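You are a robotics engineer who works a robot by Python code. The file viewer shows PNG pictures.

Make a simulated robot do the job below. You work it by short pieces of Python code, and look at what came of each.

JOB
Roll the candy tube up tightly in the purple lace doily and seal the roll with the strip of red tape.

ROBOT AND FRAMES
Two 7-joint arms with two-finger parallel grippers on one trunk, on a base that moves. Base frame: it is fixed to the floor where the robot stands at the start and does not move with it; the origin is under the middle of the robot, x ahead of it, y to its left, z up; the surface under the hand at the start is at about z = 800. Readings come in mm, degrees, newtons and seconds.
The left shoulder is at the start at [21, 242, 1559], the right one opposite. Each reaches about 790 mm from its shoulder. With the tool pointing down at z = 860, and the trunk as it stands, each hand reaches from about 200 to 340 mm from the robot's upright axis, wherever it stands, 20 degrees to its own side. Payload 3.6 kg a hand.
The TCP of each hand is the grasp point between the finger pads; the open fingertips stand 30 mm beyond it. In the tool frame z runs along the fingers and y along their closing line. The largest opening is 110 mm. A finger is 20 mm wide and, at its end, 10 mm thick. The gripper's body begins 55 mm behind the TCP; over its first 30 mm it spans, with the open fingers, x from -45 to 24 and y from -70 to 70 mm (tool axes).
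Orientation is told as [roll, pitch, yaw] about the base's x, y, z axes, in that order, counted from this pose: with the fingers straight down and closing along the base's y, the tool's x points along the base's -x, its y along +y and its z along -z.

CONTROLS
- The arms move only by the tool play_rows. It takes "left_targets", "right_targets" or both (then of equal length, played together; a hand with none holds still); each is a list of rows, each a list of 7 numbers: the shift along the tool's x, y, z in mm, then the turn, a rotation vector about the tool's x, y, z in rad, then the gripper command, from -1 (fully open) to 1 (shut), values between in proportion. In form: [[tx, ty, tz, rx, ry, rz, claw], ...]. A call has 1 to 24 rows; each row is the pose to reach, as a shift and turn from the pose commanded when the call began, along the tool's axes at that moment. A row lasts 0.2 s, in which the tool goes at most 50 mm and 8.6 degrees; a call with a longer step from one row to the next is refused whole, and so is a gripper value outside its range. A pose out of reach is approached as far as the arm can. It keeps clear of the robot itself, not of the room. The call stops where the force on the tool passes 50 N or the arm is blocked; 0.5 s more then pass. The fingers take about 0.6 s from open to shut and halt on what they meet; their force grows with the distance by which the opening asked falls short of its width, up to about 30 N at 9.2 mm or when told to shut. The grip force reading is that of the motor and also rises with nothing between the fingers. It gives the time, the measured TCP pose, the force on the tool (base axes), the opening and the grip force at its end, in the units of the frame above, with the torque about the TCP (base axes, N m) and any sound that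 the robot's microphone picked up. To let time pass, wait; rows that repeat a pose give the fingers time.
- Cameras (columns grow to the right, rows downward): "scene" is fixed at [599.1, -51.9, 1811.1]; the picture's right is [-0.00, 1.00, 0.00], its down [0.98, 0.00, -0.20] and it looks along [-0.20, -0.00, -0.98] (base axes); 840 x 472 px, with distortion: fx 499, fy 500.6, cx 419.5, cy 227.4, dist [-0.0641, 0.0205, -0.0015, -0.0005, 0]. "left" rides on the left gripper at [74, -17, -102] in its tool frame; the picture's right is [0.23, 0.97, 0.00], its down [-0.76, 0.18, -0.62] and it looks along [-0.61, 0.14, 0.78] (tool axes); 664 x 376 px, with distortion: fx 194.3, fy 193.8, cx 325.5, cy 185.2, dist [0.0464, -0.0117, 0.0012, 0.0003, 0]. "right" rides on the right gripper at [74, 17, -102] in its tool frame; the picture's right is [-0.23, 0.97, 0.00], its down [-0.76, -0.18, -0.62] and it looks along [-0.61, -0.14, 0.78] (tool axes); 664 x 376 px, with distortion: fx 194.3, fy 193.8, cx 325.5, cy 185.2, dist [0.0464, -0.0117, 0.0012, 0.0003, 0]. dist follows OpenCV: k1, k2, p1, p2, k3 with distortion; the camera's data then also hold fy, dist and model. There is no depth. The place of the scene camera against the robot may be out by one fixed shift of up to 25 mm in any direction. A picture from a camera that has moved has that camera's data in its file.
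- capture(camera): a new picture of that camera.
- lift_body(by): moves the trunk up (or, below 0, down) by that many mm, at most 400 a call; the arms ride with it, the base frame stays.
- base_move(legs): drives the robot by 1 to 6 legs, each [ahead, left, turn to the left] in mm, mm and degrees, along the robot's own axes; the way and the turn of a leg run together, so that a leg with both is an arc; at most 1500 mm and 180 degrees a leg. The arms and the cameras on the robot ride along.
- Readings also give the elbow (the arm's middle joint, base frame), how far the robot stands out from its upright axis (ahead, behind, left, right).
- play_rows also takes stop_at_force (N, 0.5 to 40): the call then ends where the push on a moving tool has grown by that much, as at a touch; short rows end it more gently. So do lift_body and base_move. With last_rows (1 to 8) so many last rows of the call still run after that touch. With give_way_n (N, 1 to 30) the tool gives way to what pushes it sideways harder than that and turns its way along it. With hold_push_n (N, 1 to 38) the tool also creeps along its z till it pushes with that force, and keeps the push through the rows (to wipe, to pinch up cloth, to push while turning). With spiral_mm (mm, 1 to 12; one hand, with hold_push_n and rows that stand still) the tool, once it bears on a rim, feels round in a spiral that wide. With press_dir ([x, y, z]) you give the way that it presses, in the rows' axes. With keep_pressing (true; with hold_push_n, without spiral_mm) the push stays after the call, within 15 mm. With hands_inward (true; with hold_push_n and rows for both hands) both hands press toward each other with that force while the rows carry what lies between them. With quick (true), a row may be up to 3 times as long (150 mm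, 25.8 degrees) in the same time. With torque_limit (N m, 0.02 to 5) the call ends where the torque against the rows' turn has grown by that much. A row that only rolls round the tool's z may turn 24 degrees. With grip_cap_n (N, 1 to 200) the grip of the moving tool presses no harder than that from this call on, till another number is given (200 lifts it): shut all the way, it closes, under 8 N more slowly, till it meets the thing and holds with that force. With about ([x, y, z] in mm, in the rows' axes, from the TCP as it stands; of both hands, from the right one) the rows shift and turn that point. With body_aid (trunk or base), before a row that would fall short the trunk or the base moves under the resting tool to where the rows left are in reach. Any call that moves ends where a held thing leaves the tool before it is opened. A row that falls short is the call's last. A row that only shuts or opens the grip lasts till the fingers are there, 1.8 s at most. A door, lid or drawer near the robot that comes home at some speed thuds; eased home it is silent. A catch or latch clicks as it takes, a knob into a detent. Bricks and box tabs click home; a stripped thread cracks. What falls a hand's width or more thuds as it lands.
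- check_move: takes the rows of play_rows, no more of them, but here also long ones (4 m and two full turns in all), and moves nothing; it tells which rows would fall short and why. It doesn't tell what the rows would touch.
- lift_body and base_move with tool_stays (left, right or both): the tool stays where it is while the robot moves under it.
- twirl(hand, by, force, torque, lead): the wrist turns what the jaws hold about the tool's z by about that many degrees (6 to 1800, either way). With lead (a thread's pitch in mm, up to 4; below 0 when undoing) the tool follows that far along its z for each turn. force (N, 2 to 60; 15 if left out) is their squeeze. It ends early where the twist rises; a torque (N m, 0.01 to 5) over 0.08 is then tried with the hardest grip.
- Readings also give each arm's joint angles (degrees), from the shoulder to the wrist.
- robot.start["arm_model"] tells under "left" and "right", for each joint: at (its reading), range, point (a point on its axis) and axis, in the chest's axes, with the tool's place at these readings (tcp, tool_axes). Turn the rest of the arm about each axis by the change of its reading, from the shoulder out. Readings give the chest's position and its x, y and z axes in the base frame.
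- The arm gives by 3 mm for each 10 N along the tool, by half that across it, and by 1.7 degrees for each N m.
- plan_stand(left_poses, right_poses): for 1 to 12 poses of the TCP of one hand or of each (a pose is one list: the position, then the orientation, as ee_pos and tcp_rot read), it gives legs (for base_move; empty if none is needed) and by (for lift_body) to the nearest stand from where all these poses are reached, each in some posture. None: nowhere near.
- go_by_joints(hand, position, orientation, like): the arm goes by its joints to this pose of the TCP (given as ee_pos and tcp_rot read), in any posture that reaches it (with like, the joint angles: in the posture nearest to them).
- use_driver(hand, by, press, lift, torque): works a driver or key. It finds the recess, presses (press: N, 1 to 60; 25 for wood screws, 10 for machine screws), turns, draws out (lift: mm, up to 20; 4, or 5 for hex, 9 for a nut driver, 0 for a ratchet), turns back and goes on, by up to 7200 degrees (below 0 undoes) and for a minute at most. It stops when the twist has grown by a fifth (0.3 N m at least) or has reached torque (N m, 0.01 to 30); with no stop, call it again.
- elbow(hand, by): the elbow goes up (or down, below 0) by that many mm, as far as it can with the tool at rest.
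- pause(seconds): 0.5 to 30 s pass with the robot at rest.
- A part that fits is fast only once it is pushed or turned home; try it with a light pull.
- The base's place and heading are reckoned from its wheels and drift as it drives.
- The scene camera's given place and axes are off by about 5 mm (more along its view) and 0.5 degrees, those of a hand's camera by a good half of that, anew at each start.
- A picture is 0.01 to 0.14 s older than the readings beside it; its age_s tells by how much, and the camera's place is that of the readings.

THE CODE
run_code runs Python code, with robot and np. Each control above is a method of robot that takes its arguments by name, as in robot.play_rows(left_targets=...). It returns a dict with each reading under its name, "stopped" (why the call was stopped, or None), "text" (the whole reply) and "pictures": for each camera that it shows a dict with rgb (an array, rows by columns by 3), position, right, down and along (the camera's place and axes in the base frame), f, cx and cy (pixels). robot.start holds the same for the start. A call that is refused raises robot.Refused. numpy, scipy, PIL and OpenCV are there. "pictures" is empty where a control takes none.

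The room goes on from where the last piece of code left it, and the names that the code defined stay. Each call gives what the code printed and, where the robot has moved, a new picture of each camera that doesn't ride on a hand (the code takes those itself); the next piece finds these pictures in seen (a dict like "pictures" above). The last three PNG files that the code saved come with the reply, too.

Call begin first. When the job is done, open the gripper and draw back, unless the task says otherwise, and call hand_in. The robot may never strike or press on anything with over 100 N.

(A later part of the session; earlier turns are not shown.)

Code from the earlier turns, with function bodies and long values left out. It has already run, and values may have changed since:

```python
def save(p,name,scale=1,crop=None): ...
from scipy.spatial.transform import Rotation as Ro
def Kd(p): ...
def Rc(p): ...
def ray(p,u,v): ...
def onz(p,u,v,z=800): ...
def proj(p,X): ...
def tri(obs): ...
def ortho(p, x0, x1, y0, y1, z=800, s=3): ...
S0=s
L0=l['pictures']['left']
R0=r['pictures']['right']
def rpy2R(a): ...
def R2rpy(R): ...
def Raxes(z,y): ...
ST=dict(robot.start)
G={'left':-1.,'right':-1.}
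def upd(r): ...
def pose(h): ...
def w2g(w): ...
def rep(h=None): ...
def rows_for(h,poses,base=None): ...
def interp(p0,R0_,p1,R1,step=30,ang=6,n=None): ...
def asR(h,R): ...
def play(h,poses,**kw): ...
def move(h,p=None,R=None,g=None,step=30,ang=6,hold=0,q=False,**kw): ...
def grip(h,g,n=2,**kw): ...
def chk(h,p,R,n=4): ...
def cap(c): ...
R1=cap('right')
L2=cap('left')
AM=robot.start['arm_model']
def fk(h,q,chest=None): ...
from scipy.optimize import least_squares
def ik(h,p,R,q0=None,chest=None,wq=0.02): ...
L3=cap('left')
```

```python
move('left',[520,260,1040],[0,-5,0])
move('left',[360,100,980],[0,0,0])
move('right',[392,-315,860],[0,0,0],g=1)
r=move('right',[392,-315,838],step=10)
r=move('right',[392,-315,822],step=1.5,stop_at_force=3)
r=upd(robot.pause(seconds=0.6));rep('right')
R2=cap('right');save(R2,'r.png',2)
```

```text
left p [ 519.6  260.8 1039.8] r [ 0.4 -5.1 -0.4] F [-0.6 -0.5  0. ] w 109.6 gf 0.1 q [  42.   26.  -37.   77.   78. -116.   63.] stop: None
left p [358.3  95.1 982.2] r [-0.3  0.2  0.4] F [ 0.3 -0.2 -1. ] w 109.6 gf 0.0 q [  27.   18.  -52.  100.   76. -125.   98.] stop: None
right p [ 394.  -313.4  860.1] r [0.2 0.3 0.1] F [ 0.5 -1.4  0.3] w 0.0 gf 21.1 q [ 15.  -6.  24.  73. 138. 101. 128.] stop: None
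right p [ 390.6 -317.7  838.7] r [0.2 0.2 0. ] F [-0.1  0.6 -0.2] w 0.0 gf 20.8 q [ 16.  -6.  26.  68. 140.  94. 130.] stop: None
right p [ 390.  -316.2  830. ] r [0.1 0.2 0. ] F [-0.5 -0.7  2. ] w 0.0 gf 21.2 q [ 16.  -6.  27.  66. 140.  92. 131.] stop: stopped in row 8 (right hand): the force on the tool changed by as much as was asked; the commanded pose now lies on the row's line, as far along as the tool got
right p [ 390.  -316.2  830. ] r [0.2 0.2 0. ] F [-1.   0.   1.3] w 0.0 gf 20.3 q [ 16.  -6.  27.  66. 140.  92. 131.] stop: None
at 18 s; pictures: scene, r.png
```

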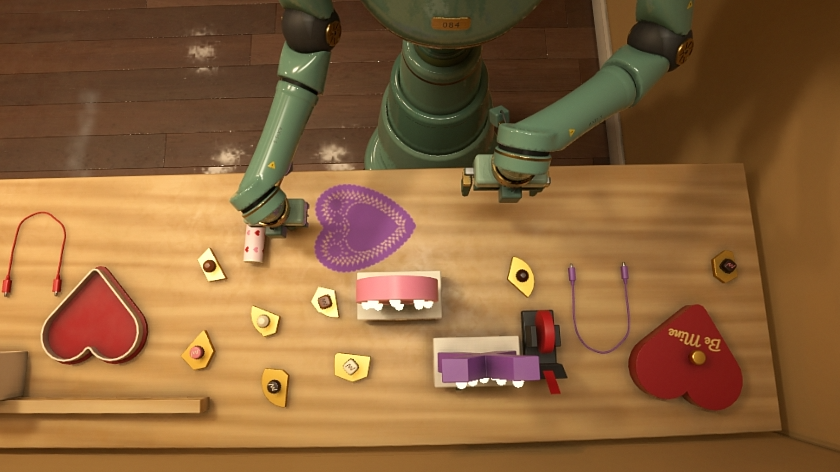

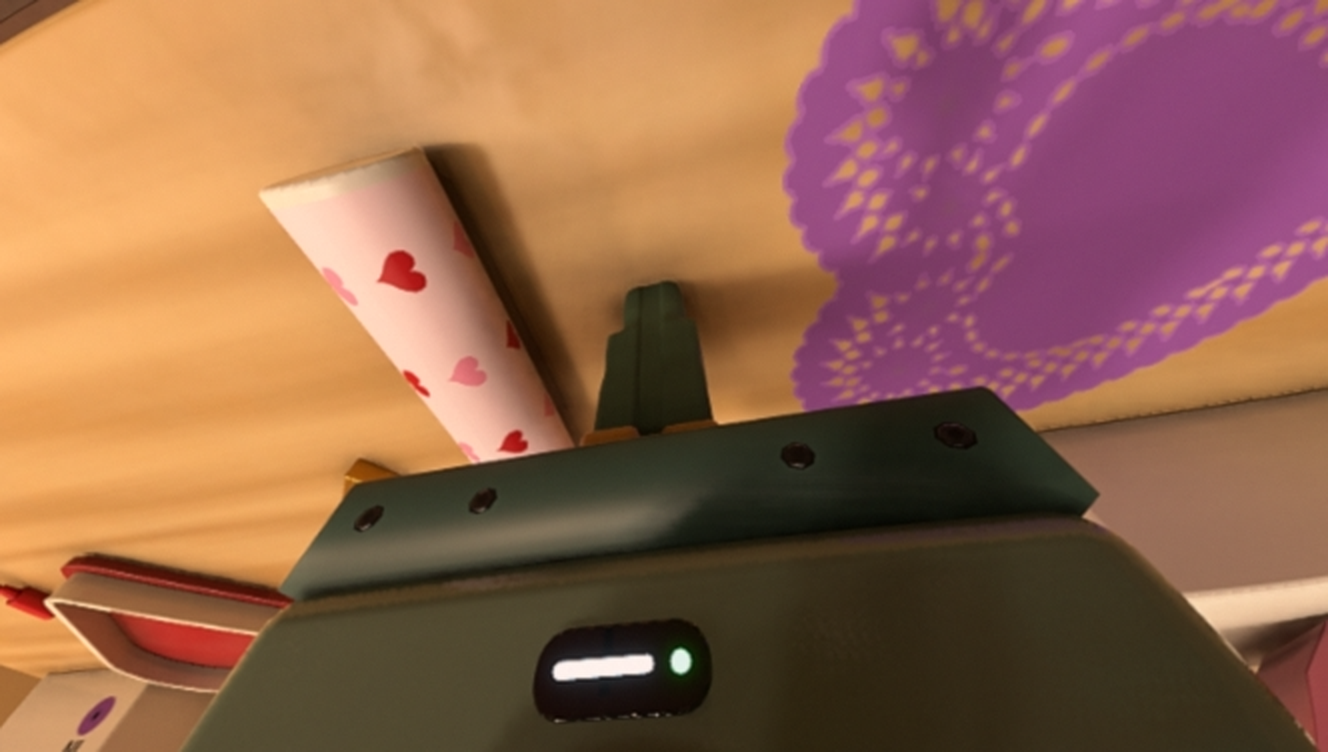

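```python
CMD={}
def sync(h=None,wait=True):
    if wait: upd(robot.pause(seconds=0.5))
    for k in ([h] if h else ['left','right']): CMD[k]=pose(k)
def play(h,poses,**kw):
    r=None
    for i in range(0,len(poses),24):
        ch=poses[i:i+24]
        r=upd(robot.play_rows(**{h+'_targets':rows_for(h,ch,CMD[h])},**kw))
        G[h]=ch[-1][2]
        if r['stopped'] or 'hold_push_n' in kw or 'give_way_n' in kw:
            CMD[h]=pose(h)
            if r['stopped']: break
        else: CMD[h]=(np.array(ch[-1][0],float),ch[-1][1])
        if 'short' in r['text']: print('!!',[l for l in r['text'].split('\n') if 'short' in l])
    return r
def asR(h,R):
    if R is None: return CMD[h][1]
    R=np.array(R,float); return rpy2R(R) if R.shape==(3,) else R
def move(h,p=None,R=None,g=None,step=30,ang=6,hold=2,q=False,d=None,**kw):
    p0,R0_=CMD[h];p=p0 if p is None else np.array(p,float);R=asR(h,R);g=G[h] if g is None else g
    if d is not None: p=p+np.array(d,float)
    ps=[(a,b,g) for a,b in interp(p0,R0_,p,R,step,ang)];ps+=[ps[-1]]*hold
    r=play(h,ps,**kw)
    if not q: rep(h)
    return r
def fix(h):
    # in free air: adopt the measured pose as the commanded one and go to the aim again
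    p,R=CMD[h];sync(h);return move(h,p,R)
sync()
move('right',[392,-316,850],[0,0,0])
fix('right')
move('right',[392,-216,850],g=w2g(40))
move('right',[392,-216,836],step=8)
move('right',[392,-216,824],step=1.5,stop_at_force=3,hold=0)
R3=cap('right');save(R3,'r.png',2)
```

```text
right p [ 391.9 -315.5  849.8] r [ 0.2 -0.1  0.2] F [0.3 0.3 0.2] w 0.0 gf 20.9 q [ 15.  -7.  26.  71. 138.  97. 128.] stop: None
right p [ 390.7 -315.7  850. ] r [-0.3 -0.5  0.1] F [ 0.3  0.  -0.5] w 0.0 gf 20.8 q [ 15.  -7.  26.  72. 138.  97. 129.] stop: None
right p [ 392.  -214.9  848.7] r [-0.3 -0.5  0. ] F [-0.4 -0.6  0.1] w 39.8 gf 0.0 q [ 11.  -6.   4.  73. 143.  98. 148.] stop: None
right p [ 392.4 -216.2  835.9] r [-0.3 -0.5  0. ] F [0.2 0.3 0.5] w 39.8 gf 0.0 q [ 12.  -7.   5.  69. 144.  94. 149.] stop: None
right p [ 391.6 -215.   831.7] r [-0.3 -0.5  0. ] F [ 0.3 -1.   0.5] w 39.8 gf 0.2 q [ 12.  -7.   6.  68. 144.  93. 150.] stop: stopped in row 6 (right hand): the force on the tool changed by as much as was asked; the commanded pose now lies on the row's line, as far along as the tool got
at 24 s; pictures: scene, r.png
```

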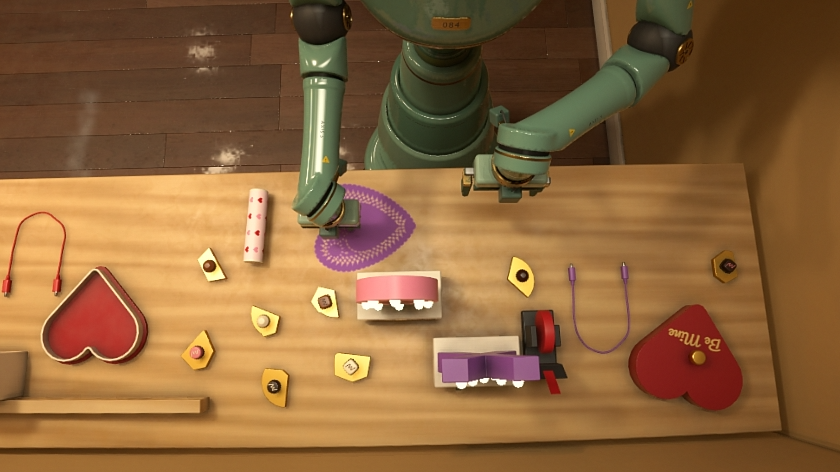

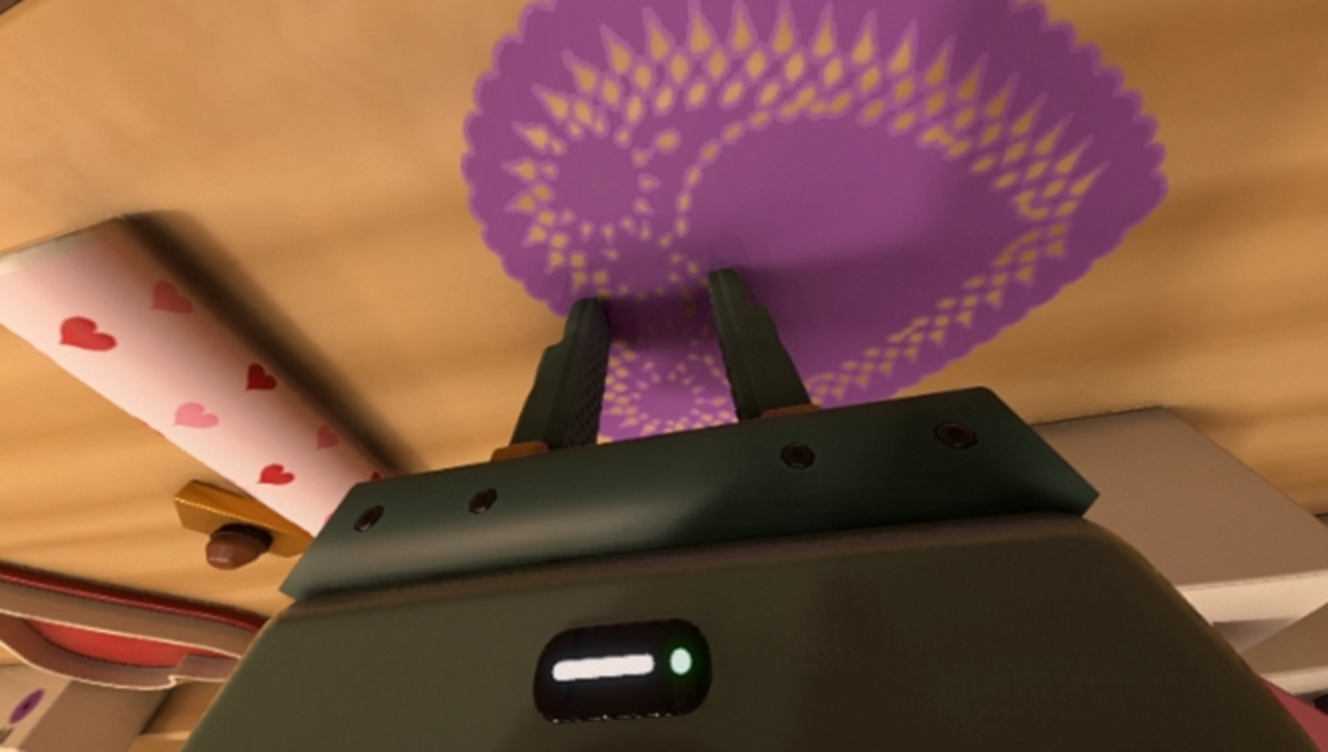

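```python
move('right',d=[0,0,-1.8],hold=3)
for w in [35,30,25]:
    move('right',g=w2g(w),hold=2)
R4=cap('right');save(R4,'r.png',2)
save(cap('left'),'l.png',2)
```

```text
right p [ 391.9 -215.   831.6] r [-0.2 -0.5  0.1] F [ 0.5 -0.3  4.4] w 40.1 gf 0.0 q [ 12.  -7.   6.  68. 144.  93. 150.] stop: None
right p [ 391.7 -215.2  831.5] r [-0.2 -0.3 -0.4] F [0.3 0.  4.2] w 34.8 gf 0.2 q [ 12.  -7.   6.  68. 144.  93. 150.] stop: None
right p [ 391.6 -215.1  831.6] r [-0.3 -0.3 -0.4] F [1.1 0.6 3.8] w 30.1 gf 0.5 q [ 12.  -7.   6.  68. 144.  93. 150.] stop: None
right p [ 391.8 -214.7  831.5] r [-0.2 -0.3 -0.4] F [ 0.  -0.7  3.2] w 25.0 gf 0.0 q [ 12.  -7.   6.  67. 144.  93. 150.] stop: None
at 28 s; pictures: scene, r.png, l.png
```

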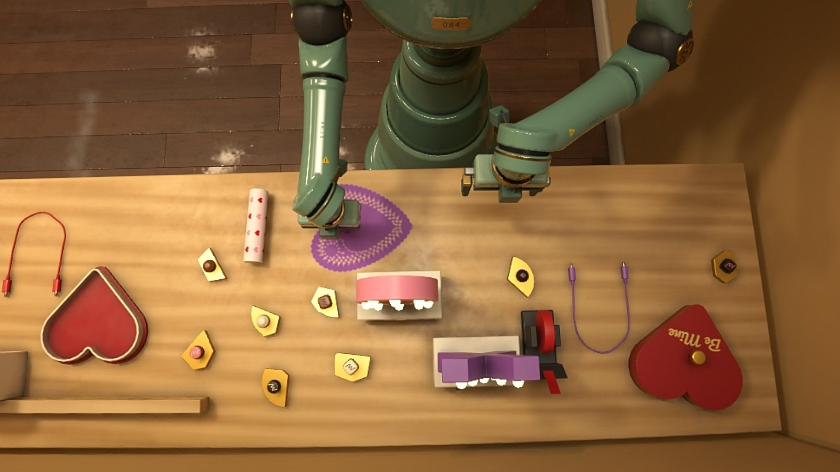

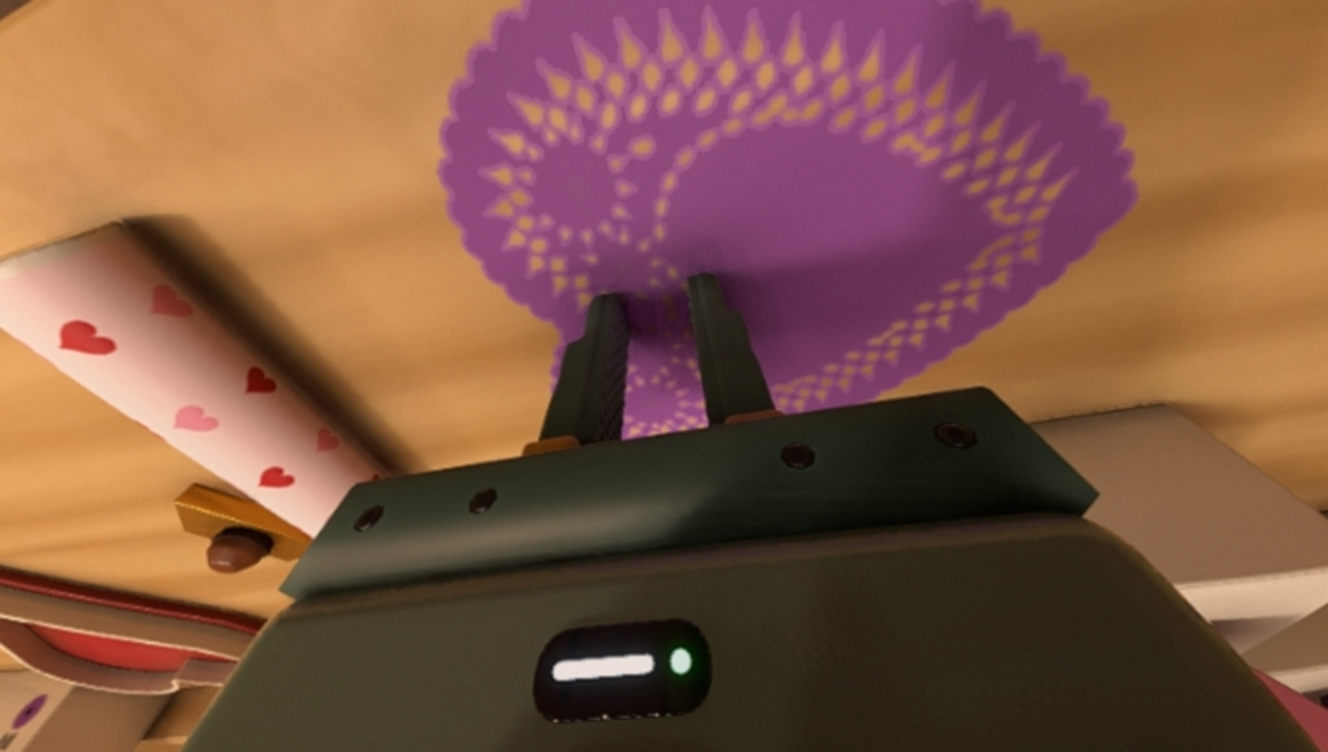

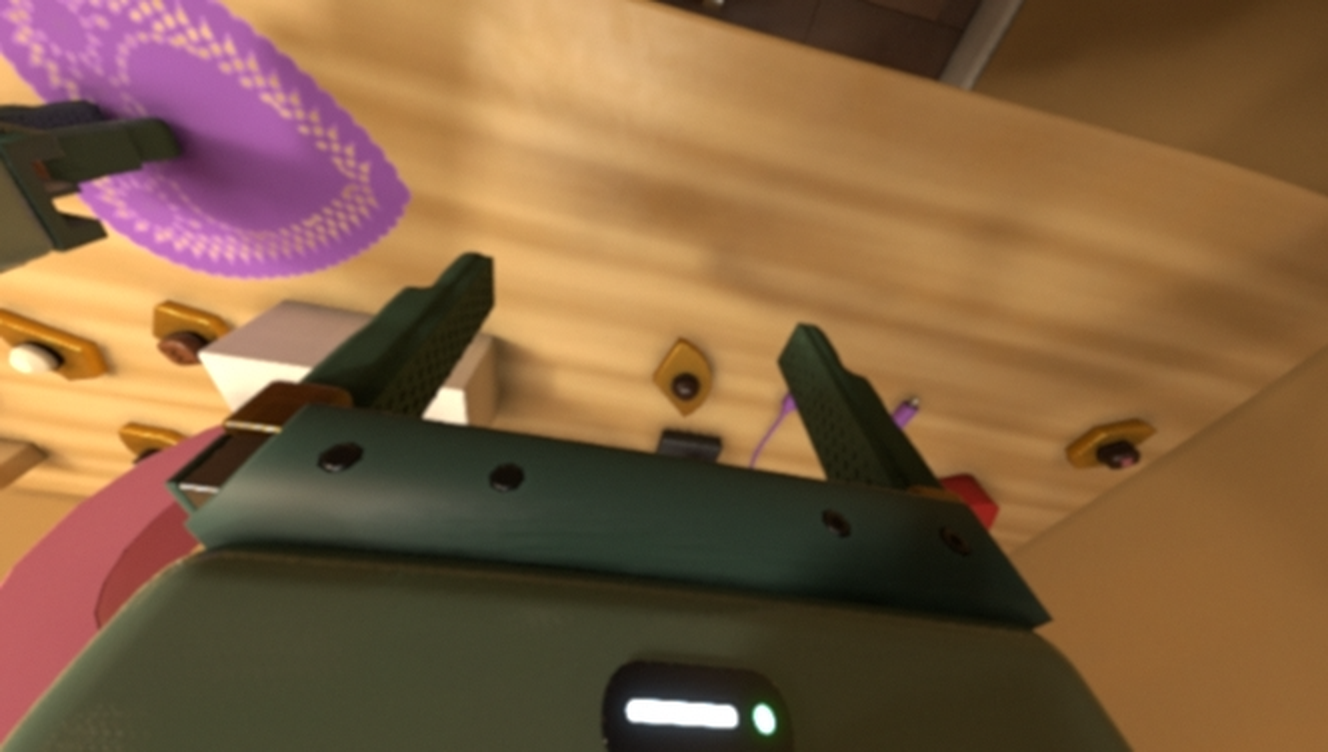

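```python
def ft(h,s=0.6):
    upd(robot.pause(seconds=s));print(h,'p',np.array(ST[h+'_ee_pos']),'r',np.array(ST[h+'_tcp_rot']),'F',np.array(ST[h+'_force']),'T',ST[h+'_wrist_torque'],'w',ST[h+'_grip_width'])
    return np.array(ST[h+'_force']),np.array(ST[h+'_wrist_torque'])
ft('right')
move('right',[392,-215,845],[0,0,0])
move('right',[392,-205,845],g=w2g(70))
ft('right')
move('right',[392,-205,834],step=6)
move('right',[392,-205,828.5],step=1.5,hold=3)
ft('right')
```

```text
right p [ 391.8 -214.7  831.5] r [-0.2 -0.3 -0.4] F [-1.2  0.6  3.9] T [0.06, 0.03, -0.01] w 25.0
right p [ 392.7 -214.7  846.8] r [-0.1  0.2 -0.4] F [-0.4 -0.6 -0.5] w 25.0 gf 0.0 q [ 12.  -7.   5.  72. 142.  98. 148.] stop: None
right p [ 391.8 -205.3  845.1] r [-0.1  0.3 -0.3] F [0.5 0.6 0.3] w 69.9 gf 0.1 q [ 12.  -7.   3.  71. 142.  98. 150.] stop: None
right p [ 392.  -205.4  845.2] r [-0.1  0.3 -0.3] F [ 0.4 -0.1  0.3] T [-0.01, 0.04, -0.01] w 69.9
right p [ 392.7 -204.6  834. ] r [-0.1  0.3 -0.3] F [ 0.5 -0.7 -1. ] w 69.9 gf 0.0 q [ 13.  -8.   5.  67. 143.  94. 151.] stop: None
right p [ 393.3 -206.4  830.7] r [ 0.1  0.1 -0.3] F [-1.1 -0.9  8.9] w 69.9 gf 0.1 q [ 13.  -8.   5.  66. 144.  93. 151.] stop: None
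right p [ 393.3 -206.4  830.7] r [ 0.1  0.1 -0.3] F [-1.7  0.2  8.8] T [0.07, 0.02, 0.02] w 69.9
at 34 s; pictures: scene
```

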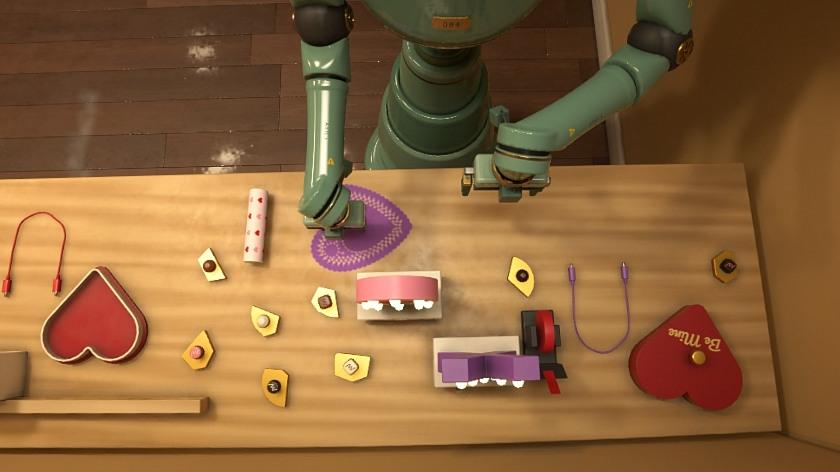

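```python
save(cap('right'),'a.png',2)
for w in [65,60,55]:
    move('right',g=w2g(w),hold=2)
R4=cap('right');save(R4,'r.png',2)
save(cap('left'),'l.png',2)
```

```text
right p [ 394.  -207.7  829.1] r [ 0.1  0.  -0.3] F [-0.6  0.5  8.3] w 65.0 gf 1.1 q [ 13.  -8.   5.  66. 144.  93. 151.] stop: None
right p [ 393.8 -207.2  829.1] r [ 0.  -0.1 -0.4] F [ 1.3 -1.6  8.1] w 60.2 gf 0.8 q [ 13.  -7.   4.  67. 144.  93. 152.] stop: None
right p [ 394.  -207.2  829.1] r [ 0.1  0.1 -0.4] F [-2.   0.1  8.8] w 55.3 gf 0.8 q [ 13.  -7.   4.  66. 144.  93. 152.] stop: None
at 37 s; pictures: scene, a.png, r.png, l.png
```

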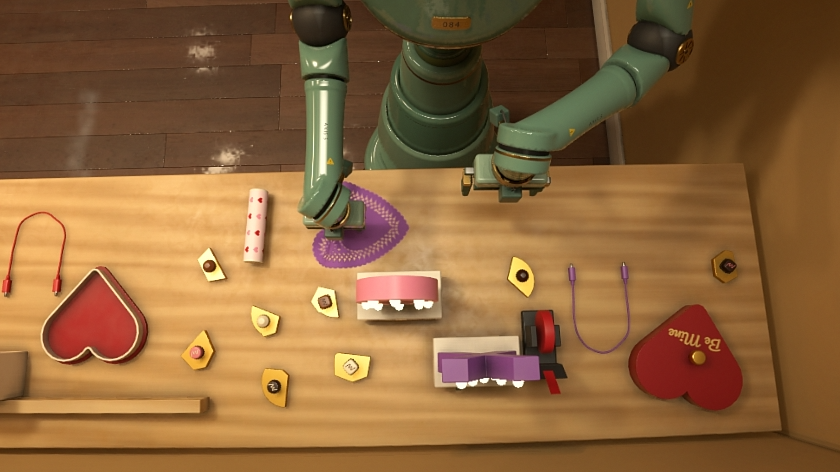

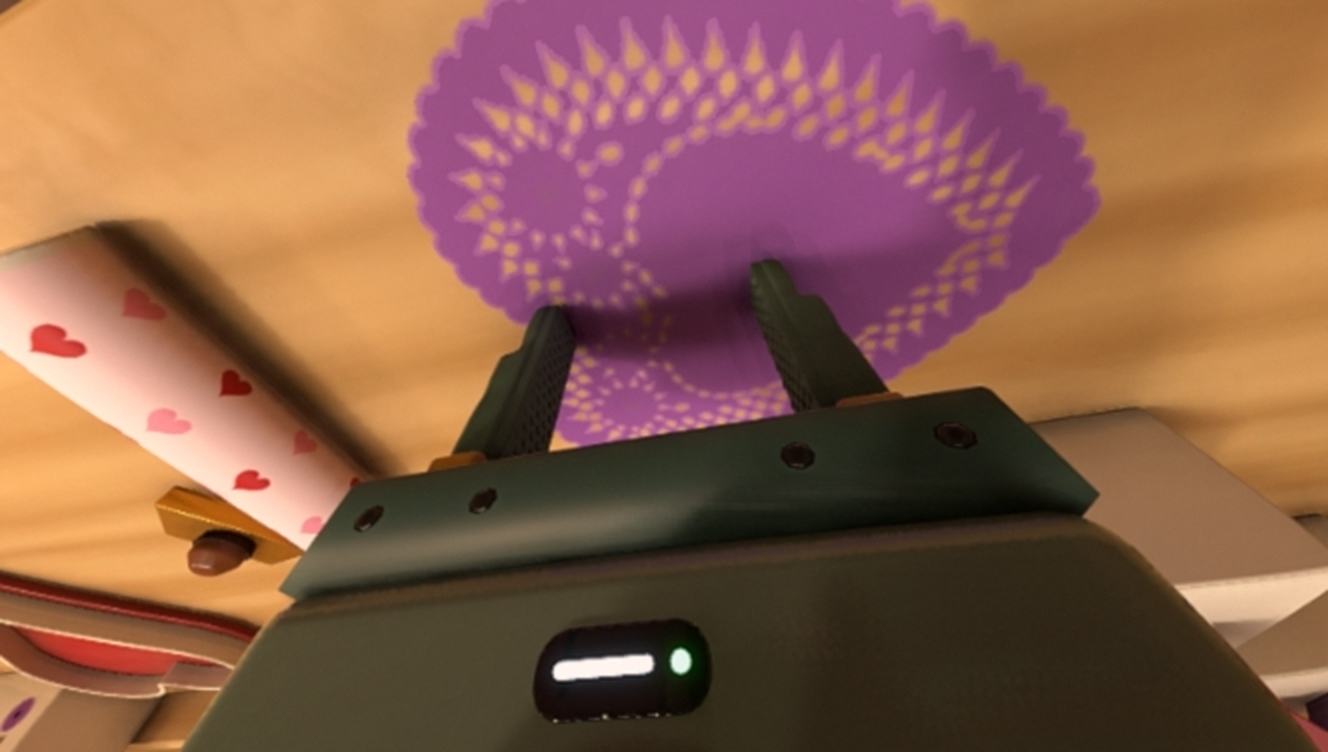

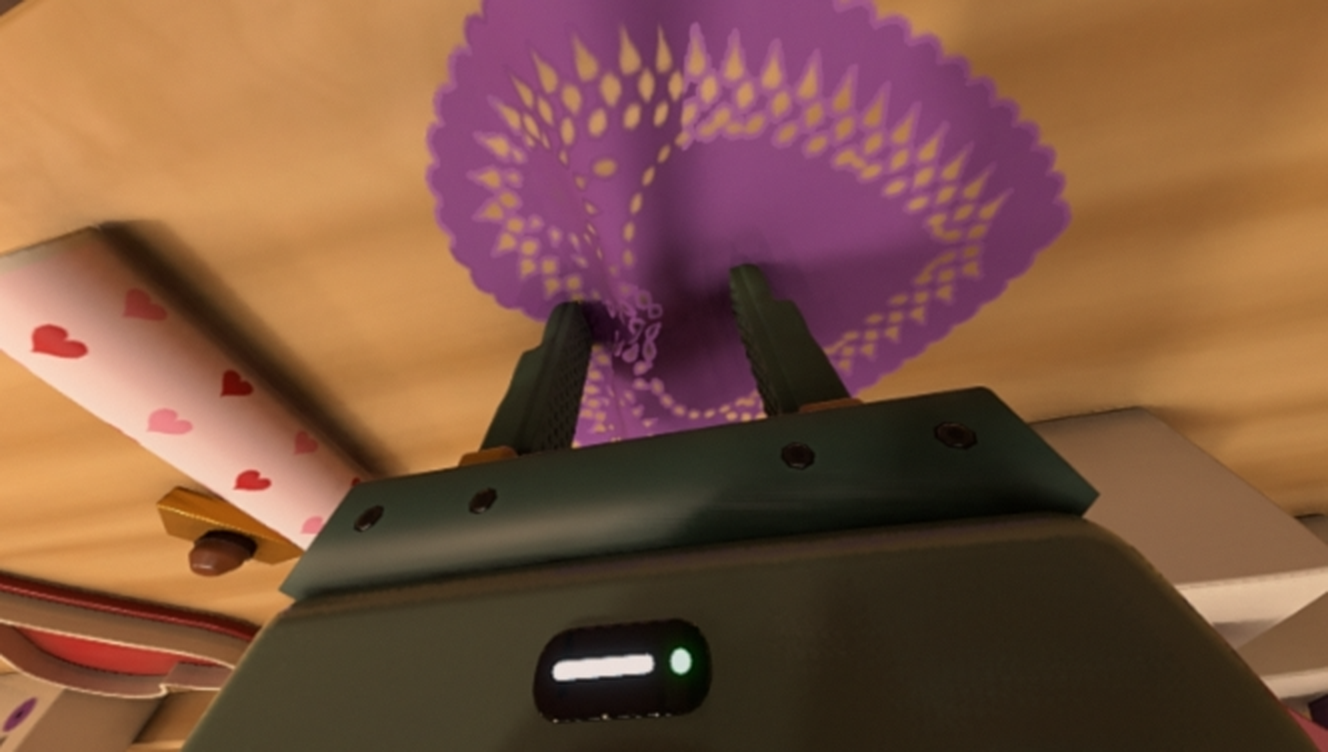

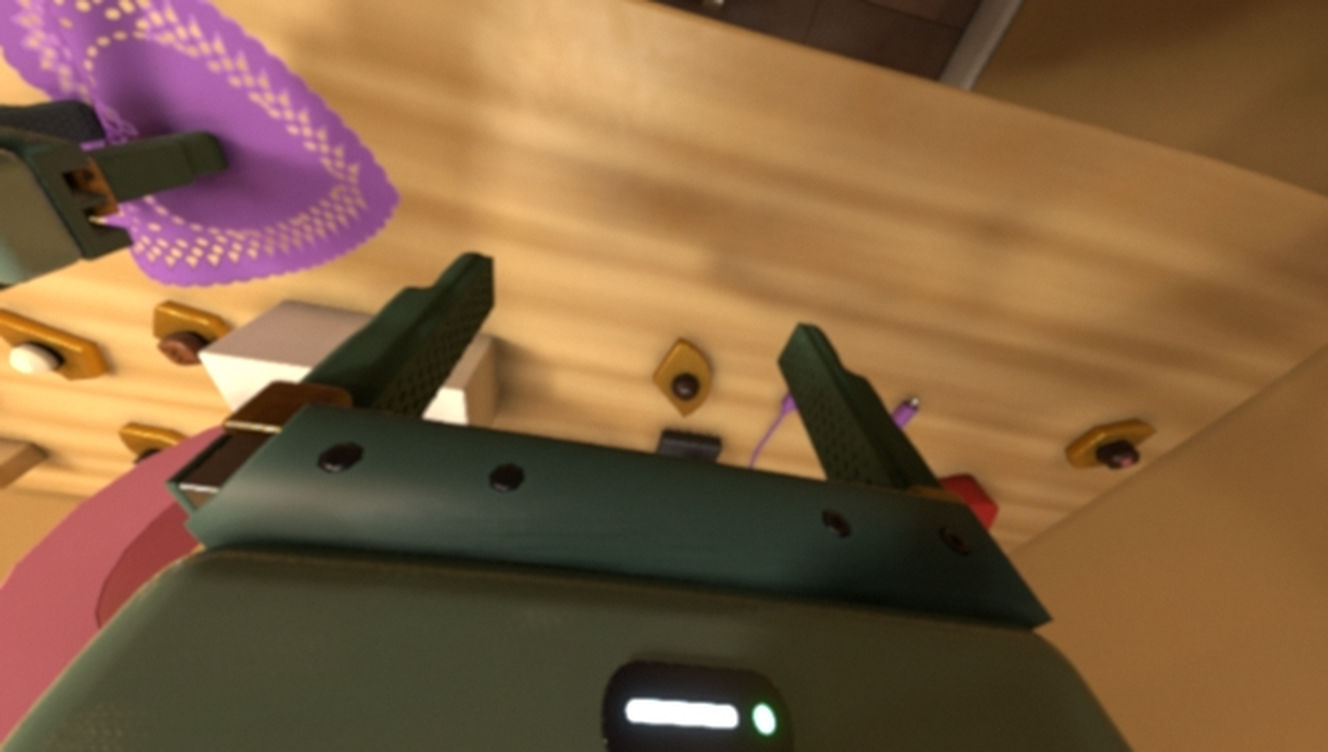

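```python
save(ortho(cap('scene'),260,520,-340,-20,s=3.5),'a.png')
move('right',[392,-206,850],step=6)
save(cap('right'),'r.png',2)
move('right',[370,-300,900],g=-1)
save(cap('right'),'b.png',2)
```

```text
right p [ 391.6 -207.3  849. ] r [ 0.   0.4 -0.3] F [-0.6 -0.9  1. ] w 54.9 gf 0.0 q [ 11.  -7.   3.  72. 142.  99. 149.] stop: None
right p [ 370.4 -299.4  899.4] r [ 0.1  0.3 -0.4] F [ 0.3 -1.  -0.6] w 109.9 gf 0.0 q [  6.   2.   8.  88. 143. 115. 134.] stop: None
at 40 s; pictures: scene, a.png, r.png, b.png
```

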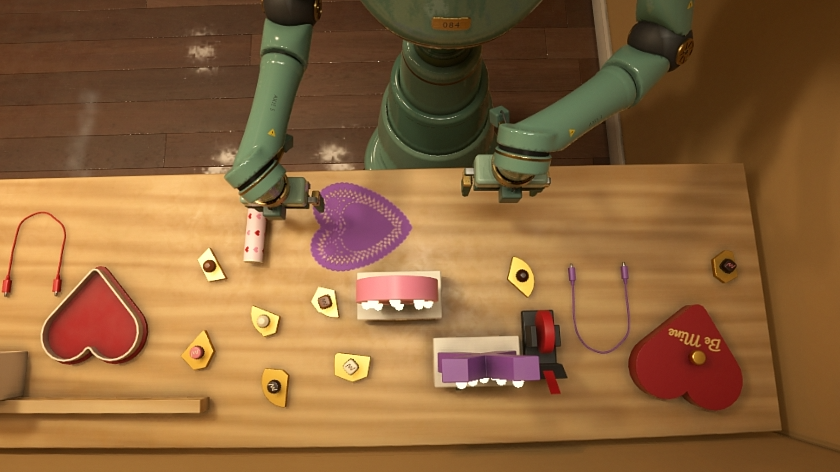

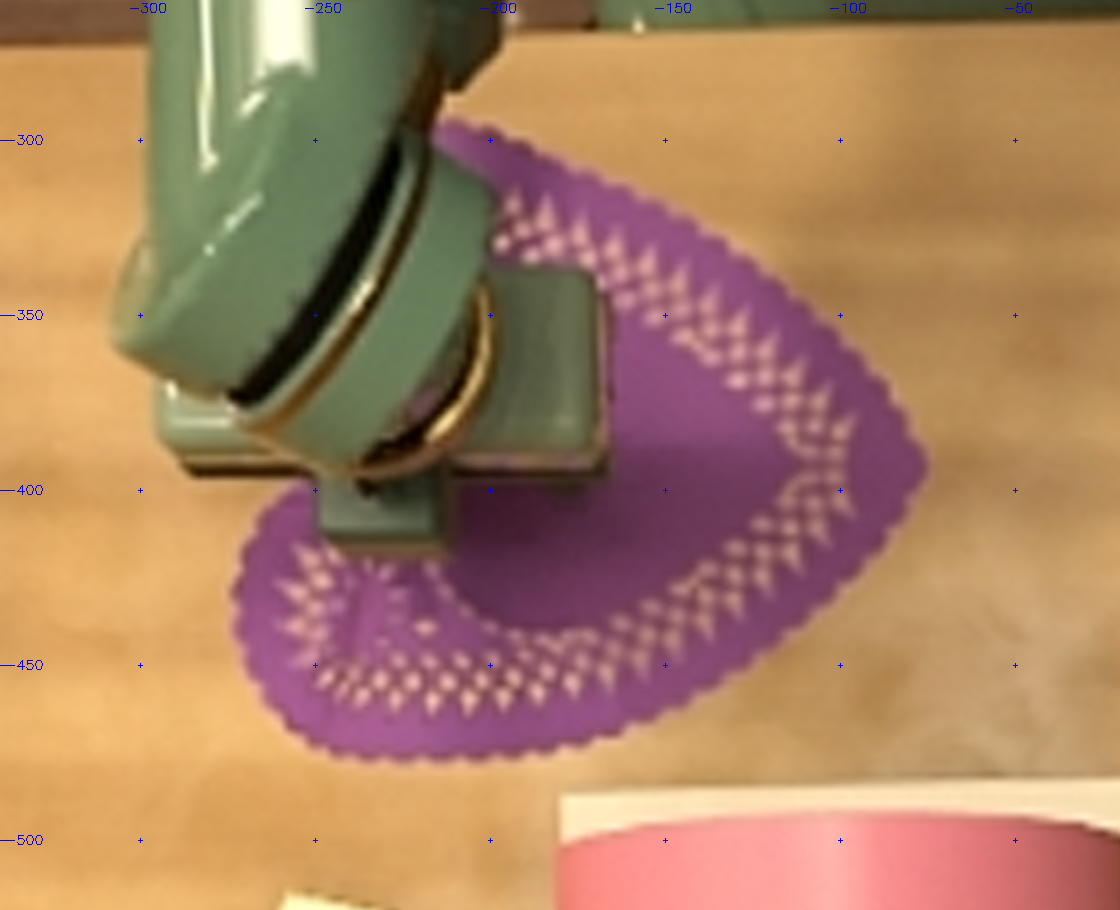

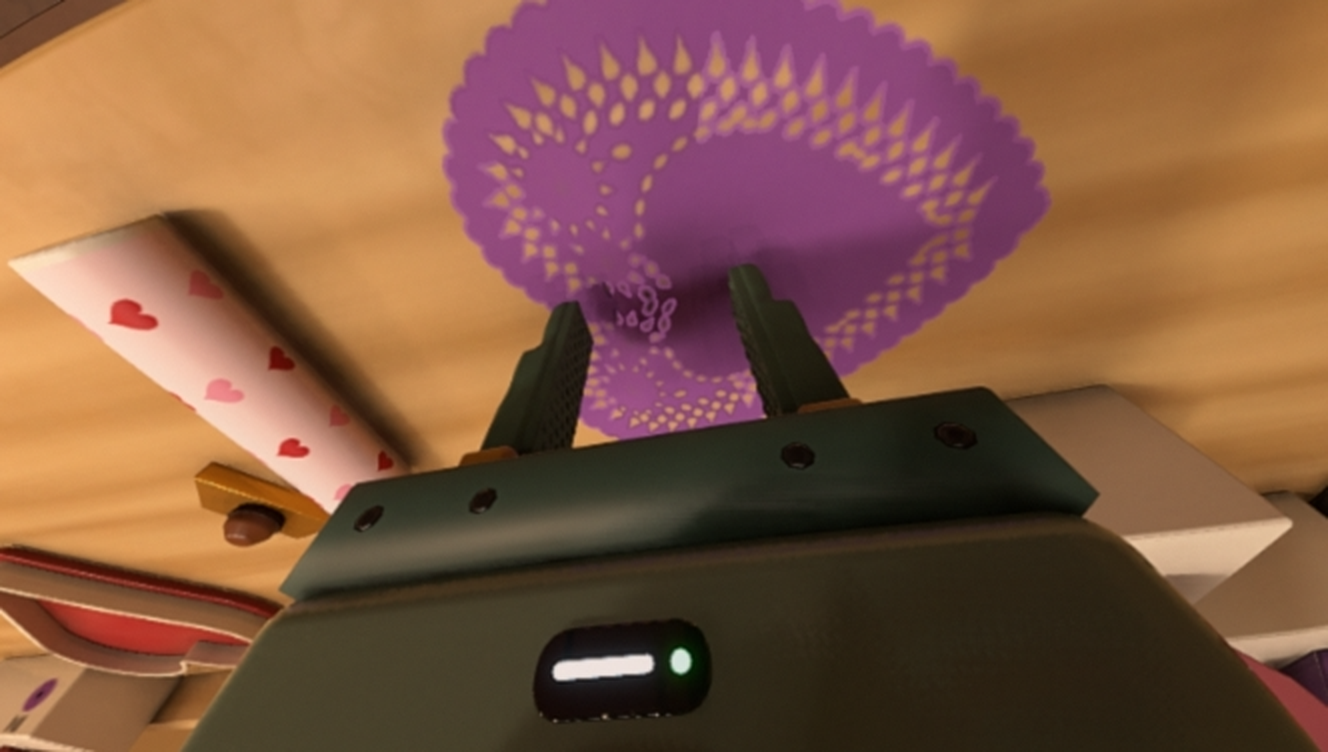

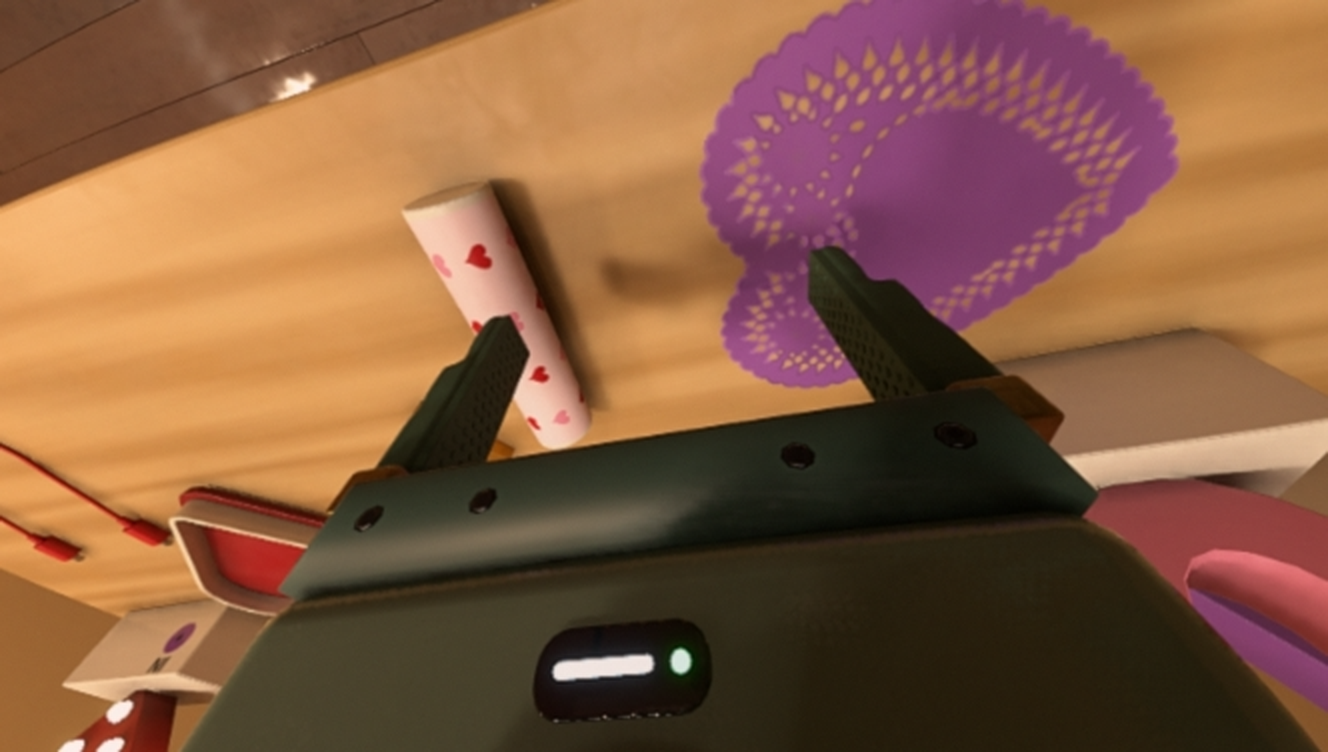

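```python
def Rw(phi,flip=0):
    # level hand pointing +x; phi = turn about -x ; at phi=0 tool y is +z (flip 0) or -z (flip 1)
    R=Raxes([1,0,0],[0,0,1 if flip==0 else -1])
    return Ro.from_rotvec([-np.radians(phi),0,0]).as_matrix()@R
print(Rw(0,0)[:,0],Rw(0,1)[:,0])
rng=np.random.default_rng(0)
def sols(h,p,R,chest,n=25):
    lo,hi=np.array(AM[h]['range']).T;out=[]
    for i in range(n):
        q0=rng.uniform(lo*0.8,hi*0.8);q0[:4]=[rng.uniform(-20,50),rng.uniform(0,50),rng.uniform(-50,50),rng.uniform(40,110)]
        q,e=ik(h,np.array(p,float),R,q0,chest,0.01)
        if e<1: out.append(q)
    return out
for bx,by,cz in [(-250,-200,1250),(-300,-100,1250)]:
    ch=(np.array([bx+15,by,cz]),np.eye(3))
    for fl in [0,1]:
        print(bx,by,cz,'flip',fl)
        for q in sorted(sols('right',[245,-230,802],Rw(0,fl),ch,10),key=lambda q:(np.sign(q[5]),q[1])):
            print('  ',q.round(),fk('right',q,ch)[2][3].round())
```

```text
[0. 1. 0.] [ 0. -1.  0.]
-250 -200 1250 flip 0
   [   6.  -14.  -23.   52. -128.  -45. -123.] [-156. -356.  955.]
   [  4. -21.  -7.  52.   5.  40.  46.] [-165. -326.  963.]
   [  4. -21.  -7.  52.   5.  40.  46.] [-165. -326.  963.]
   [  4. -21.  -7.  52.   5.  40.  46.] [-165. -326.  963.]
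   [ 10.  -7. -39.  52.  49.  53.  23.] [-138. -385.  952.]
   [ 13.  -4. -47.  52.  57.  57.  20.] [-127. -397.  953.]
   [ 14.  -4. -49.  52.  59.  59.  19.] [-123. -400.  954.]
   [ 18.  -0. -61.  52.  70.  66.  15.] [-103. -415.  959.]
   [ 25.   2. -76.  52.  81.  75.  13.] [ -77. -426.  970.]
-250 -200 1250 flip 1
   [ 34.   3. -97.  52. -34. -87.  64.] [ -42. -428.  990.]
   [   4.  -21.   -7.   52.    5.   41. -134.] [-165. -326.  963.]
   [   4.  -21.   -7.   52.    5.   41. -134.] [-165. -326.  963.]
   [   4.  -21.   -7.   52.    5.   41. -134.] [-165. -327.  963.]
   [   5.  -16.  -18.   52.   22.   43. -143.] [-160. -346.  957.]
   [   8.  -10.  -32.   52.   41.   49. -153.] [-147. -373.  952.]
-300 -100 1250 flip 0
   [  10.   -6.  -13.   54. -142.  -34. -111.] [-183. -300.  951.]
   [  29.   13.  -74.   54.  -60.  -66. -120.] [-109. -386.  982.]
   [ 11. -21.  18.  53. -38.  34.  83.] [-183. -238.  966.]
   [ 10. -16.   7.  53. -17.  32.  73.] [-187. -260.  958.]
   [10. -9. -8. 53. 11. 33. 57.] [-186. -289.  952.]
   [ 10.  -8. -10.  53.  15.  33.  54.] [-185. -293.  951.]
   [ 13.   2. -31.  53.  47.  42.  36.] [-169. -335.  952.]
   [ 13.   2. -31.  53.  47.  42.  36.] [-169. -336.  952.]
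   [ 18.   7. -47.  53.  64.  51.  29.] [-149. -361.  960.]
   [ 22.  11. -59.  53.  73.  57.  26.] [-133. -374.  968.]
-300 -100 1250 flip 1
   [  11.   -4.  -18.   53. -132.  -36.   65.] [-180. -311.  950.]
   [  12.   -1.  -25.   53. -121.  -39.   60.] [-175. -324.  951.]
   [ 32.  14. -83.  53. -52. -71.  63.] [ -96. -389.  991.]
   [ 11. -21.  18.  53. -38.  34. -97.] [-183. -238.  966.]
   [ 11. -21.  18.  53. -38.  34. -97.] [-183. -238.  966.]
   [  10.  -16.    6.   53.  -16.   32. -108.] [-187. -260.  958.]
   [  10.   -7.  -12.   53.   19.   34. -128.] [-184. -298.  951.]
   [  10.   -7.  -13.   53.   20.   34. -129.] [-183. -300.  951.]
at 40 s; pictures: none, as the robot has not moved
```

```python
move('right',[335,-200,960],[0,8,0])
Ra=cap('right');save(Ra,'r.png',2)
save(ortho(Ra,240,510,-420,-30,z=801,s=3.3),'a.png')
```

```text
right p [ 337.4 -200.   958.2] r [-0.3  8.1 -0.5] F [-0.4 -0.2 -0.1] w 109.9 gf 0.0 q [  6.   5. -12. 101. 127. 149. 134.] stop: None
at 42 s; pictures: scene, r.png, a.png
```

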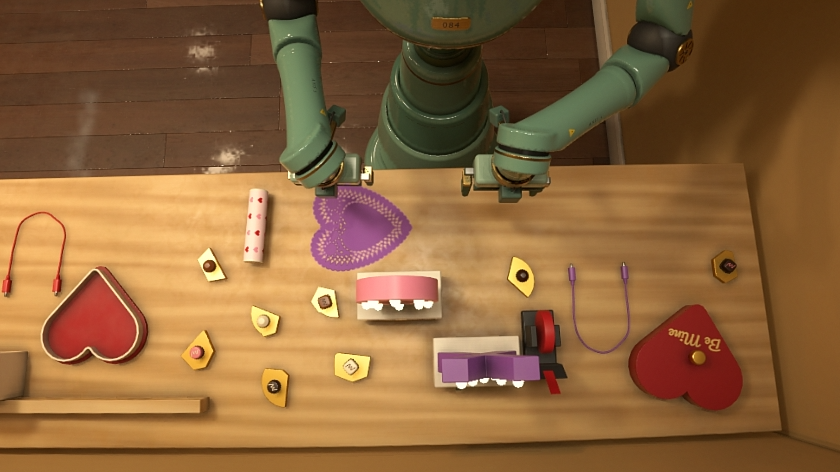

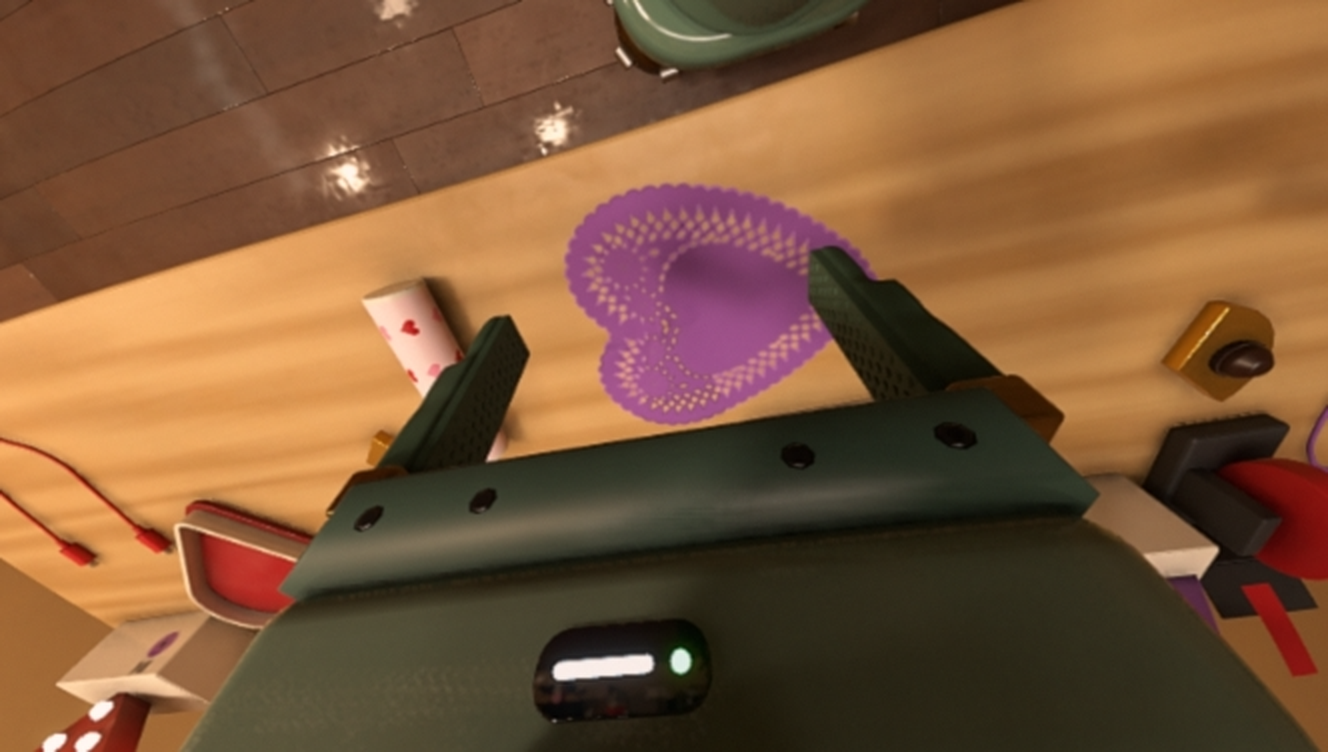

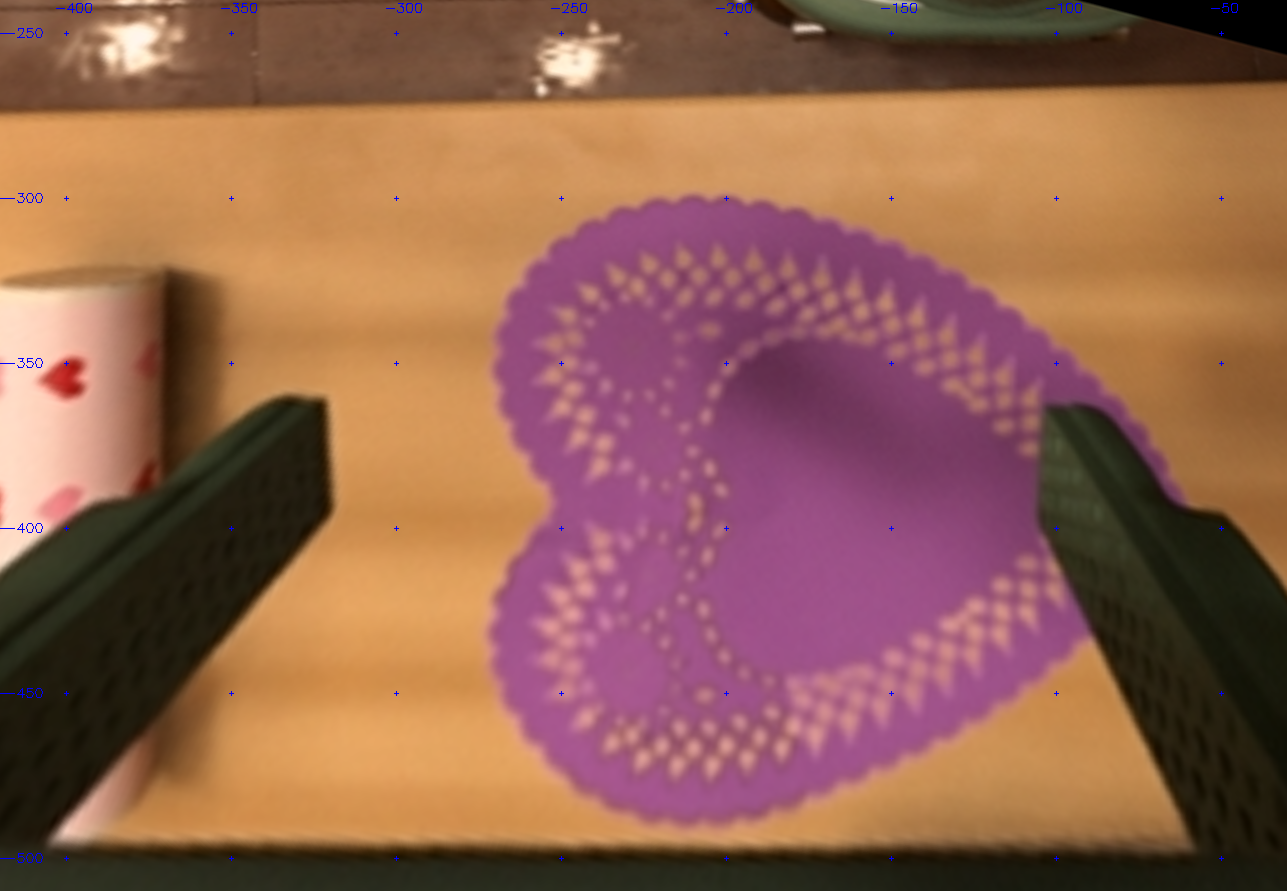

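```python
move('right',[392,-150,860],[0,0,0],g=w2g(45))
move('right',[392,-150,836],step=10)
move('right',[392,-150,829.3],step=1.5,hold=3)
ft('right')
move('right',[331,-150,829.3],step=5)
ft('right')
move('right',[331,-150,860],step=8)
move('right',[310,-215,950],[0,8,0],g=-1)
Ra=cap('right');save(Ra,'r.png',2)
save(ortho(Ra,200,470,-420,-30,z=801,s=3.3),'a.png')
```

```text
right p [ 390.8 -148.9  857.3] r [-0.1  0.5  0. ] F [0.7 1.1 0. ] w 44.5 gf 0.1 q [ 12.  -6.  -9.  72. 144. 101. 159.] stop: None
right p [ 392.2 -149.5  833.3] r [-0.1  0.5  0. ] F [-0.7  0.1  0. ] w 44.5 gf 0.1 q [ 14.  -8.  -6.  65. 146.  94. 161.] stop: None
right p [ 394.1 -150.3  830.3] r [ 0.   0.4 -0.1] F [-3.1 -0.2 12.3] w 44.5 gf 0.1 q [ 14.  -8.  -6.  63. 146.  92. 161.] stop: None
right p [ 394.1 -150.3  830.3] r [ 0.   0.4 -0.1] F [-3.7  0.4 12.1] T [0.01, 0.05, 0.01] w 44.5
right p [ 333.5 -149.6  830.1] r [ 0.   0.  -0.1] F [ 1.5 -0.5  7.5] w 44.5 gf 0.0 q [  2.  -4. -13.  78. 147.  96. 164.] stop: None
right p [ 333.5 -149.6  830.1] r [ 0.   0.1 -0.1] F [ 3.3 -0.4  7.6] T [-0.01, -0.05, 0.0] w 44.5
right p [ 331.5 -150.4  856.7] r [-0.1  0.4  0. ] F [0.9 0.7 1.2] w 44.5 gf 0.0 q [  1.  -3. -14.  85. 145. 105. 161.] stop: None
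right p [ 311.  -213.9  946.9] r [ 0.1  8.3 -0.1] F [-0.7  0.4  0.3] w 109.6 gf 0.0 q [  1.   6. -10. 105. 130. 145. 134.] stop: None
at 53 s; pictures: scene, r.png, a.png
```

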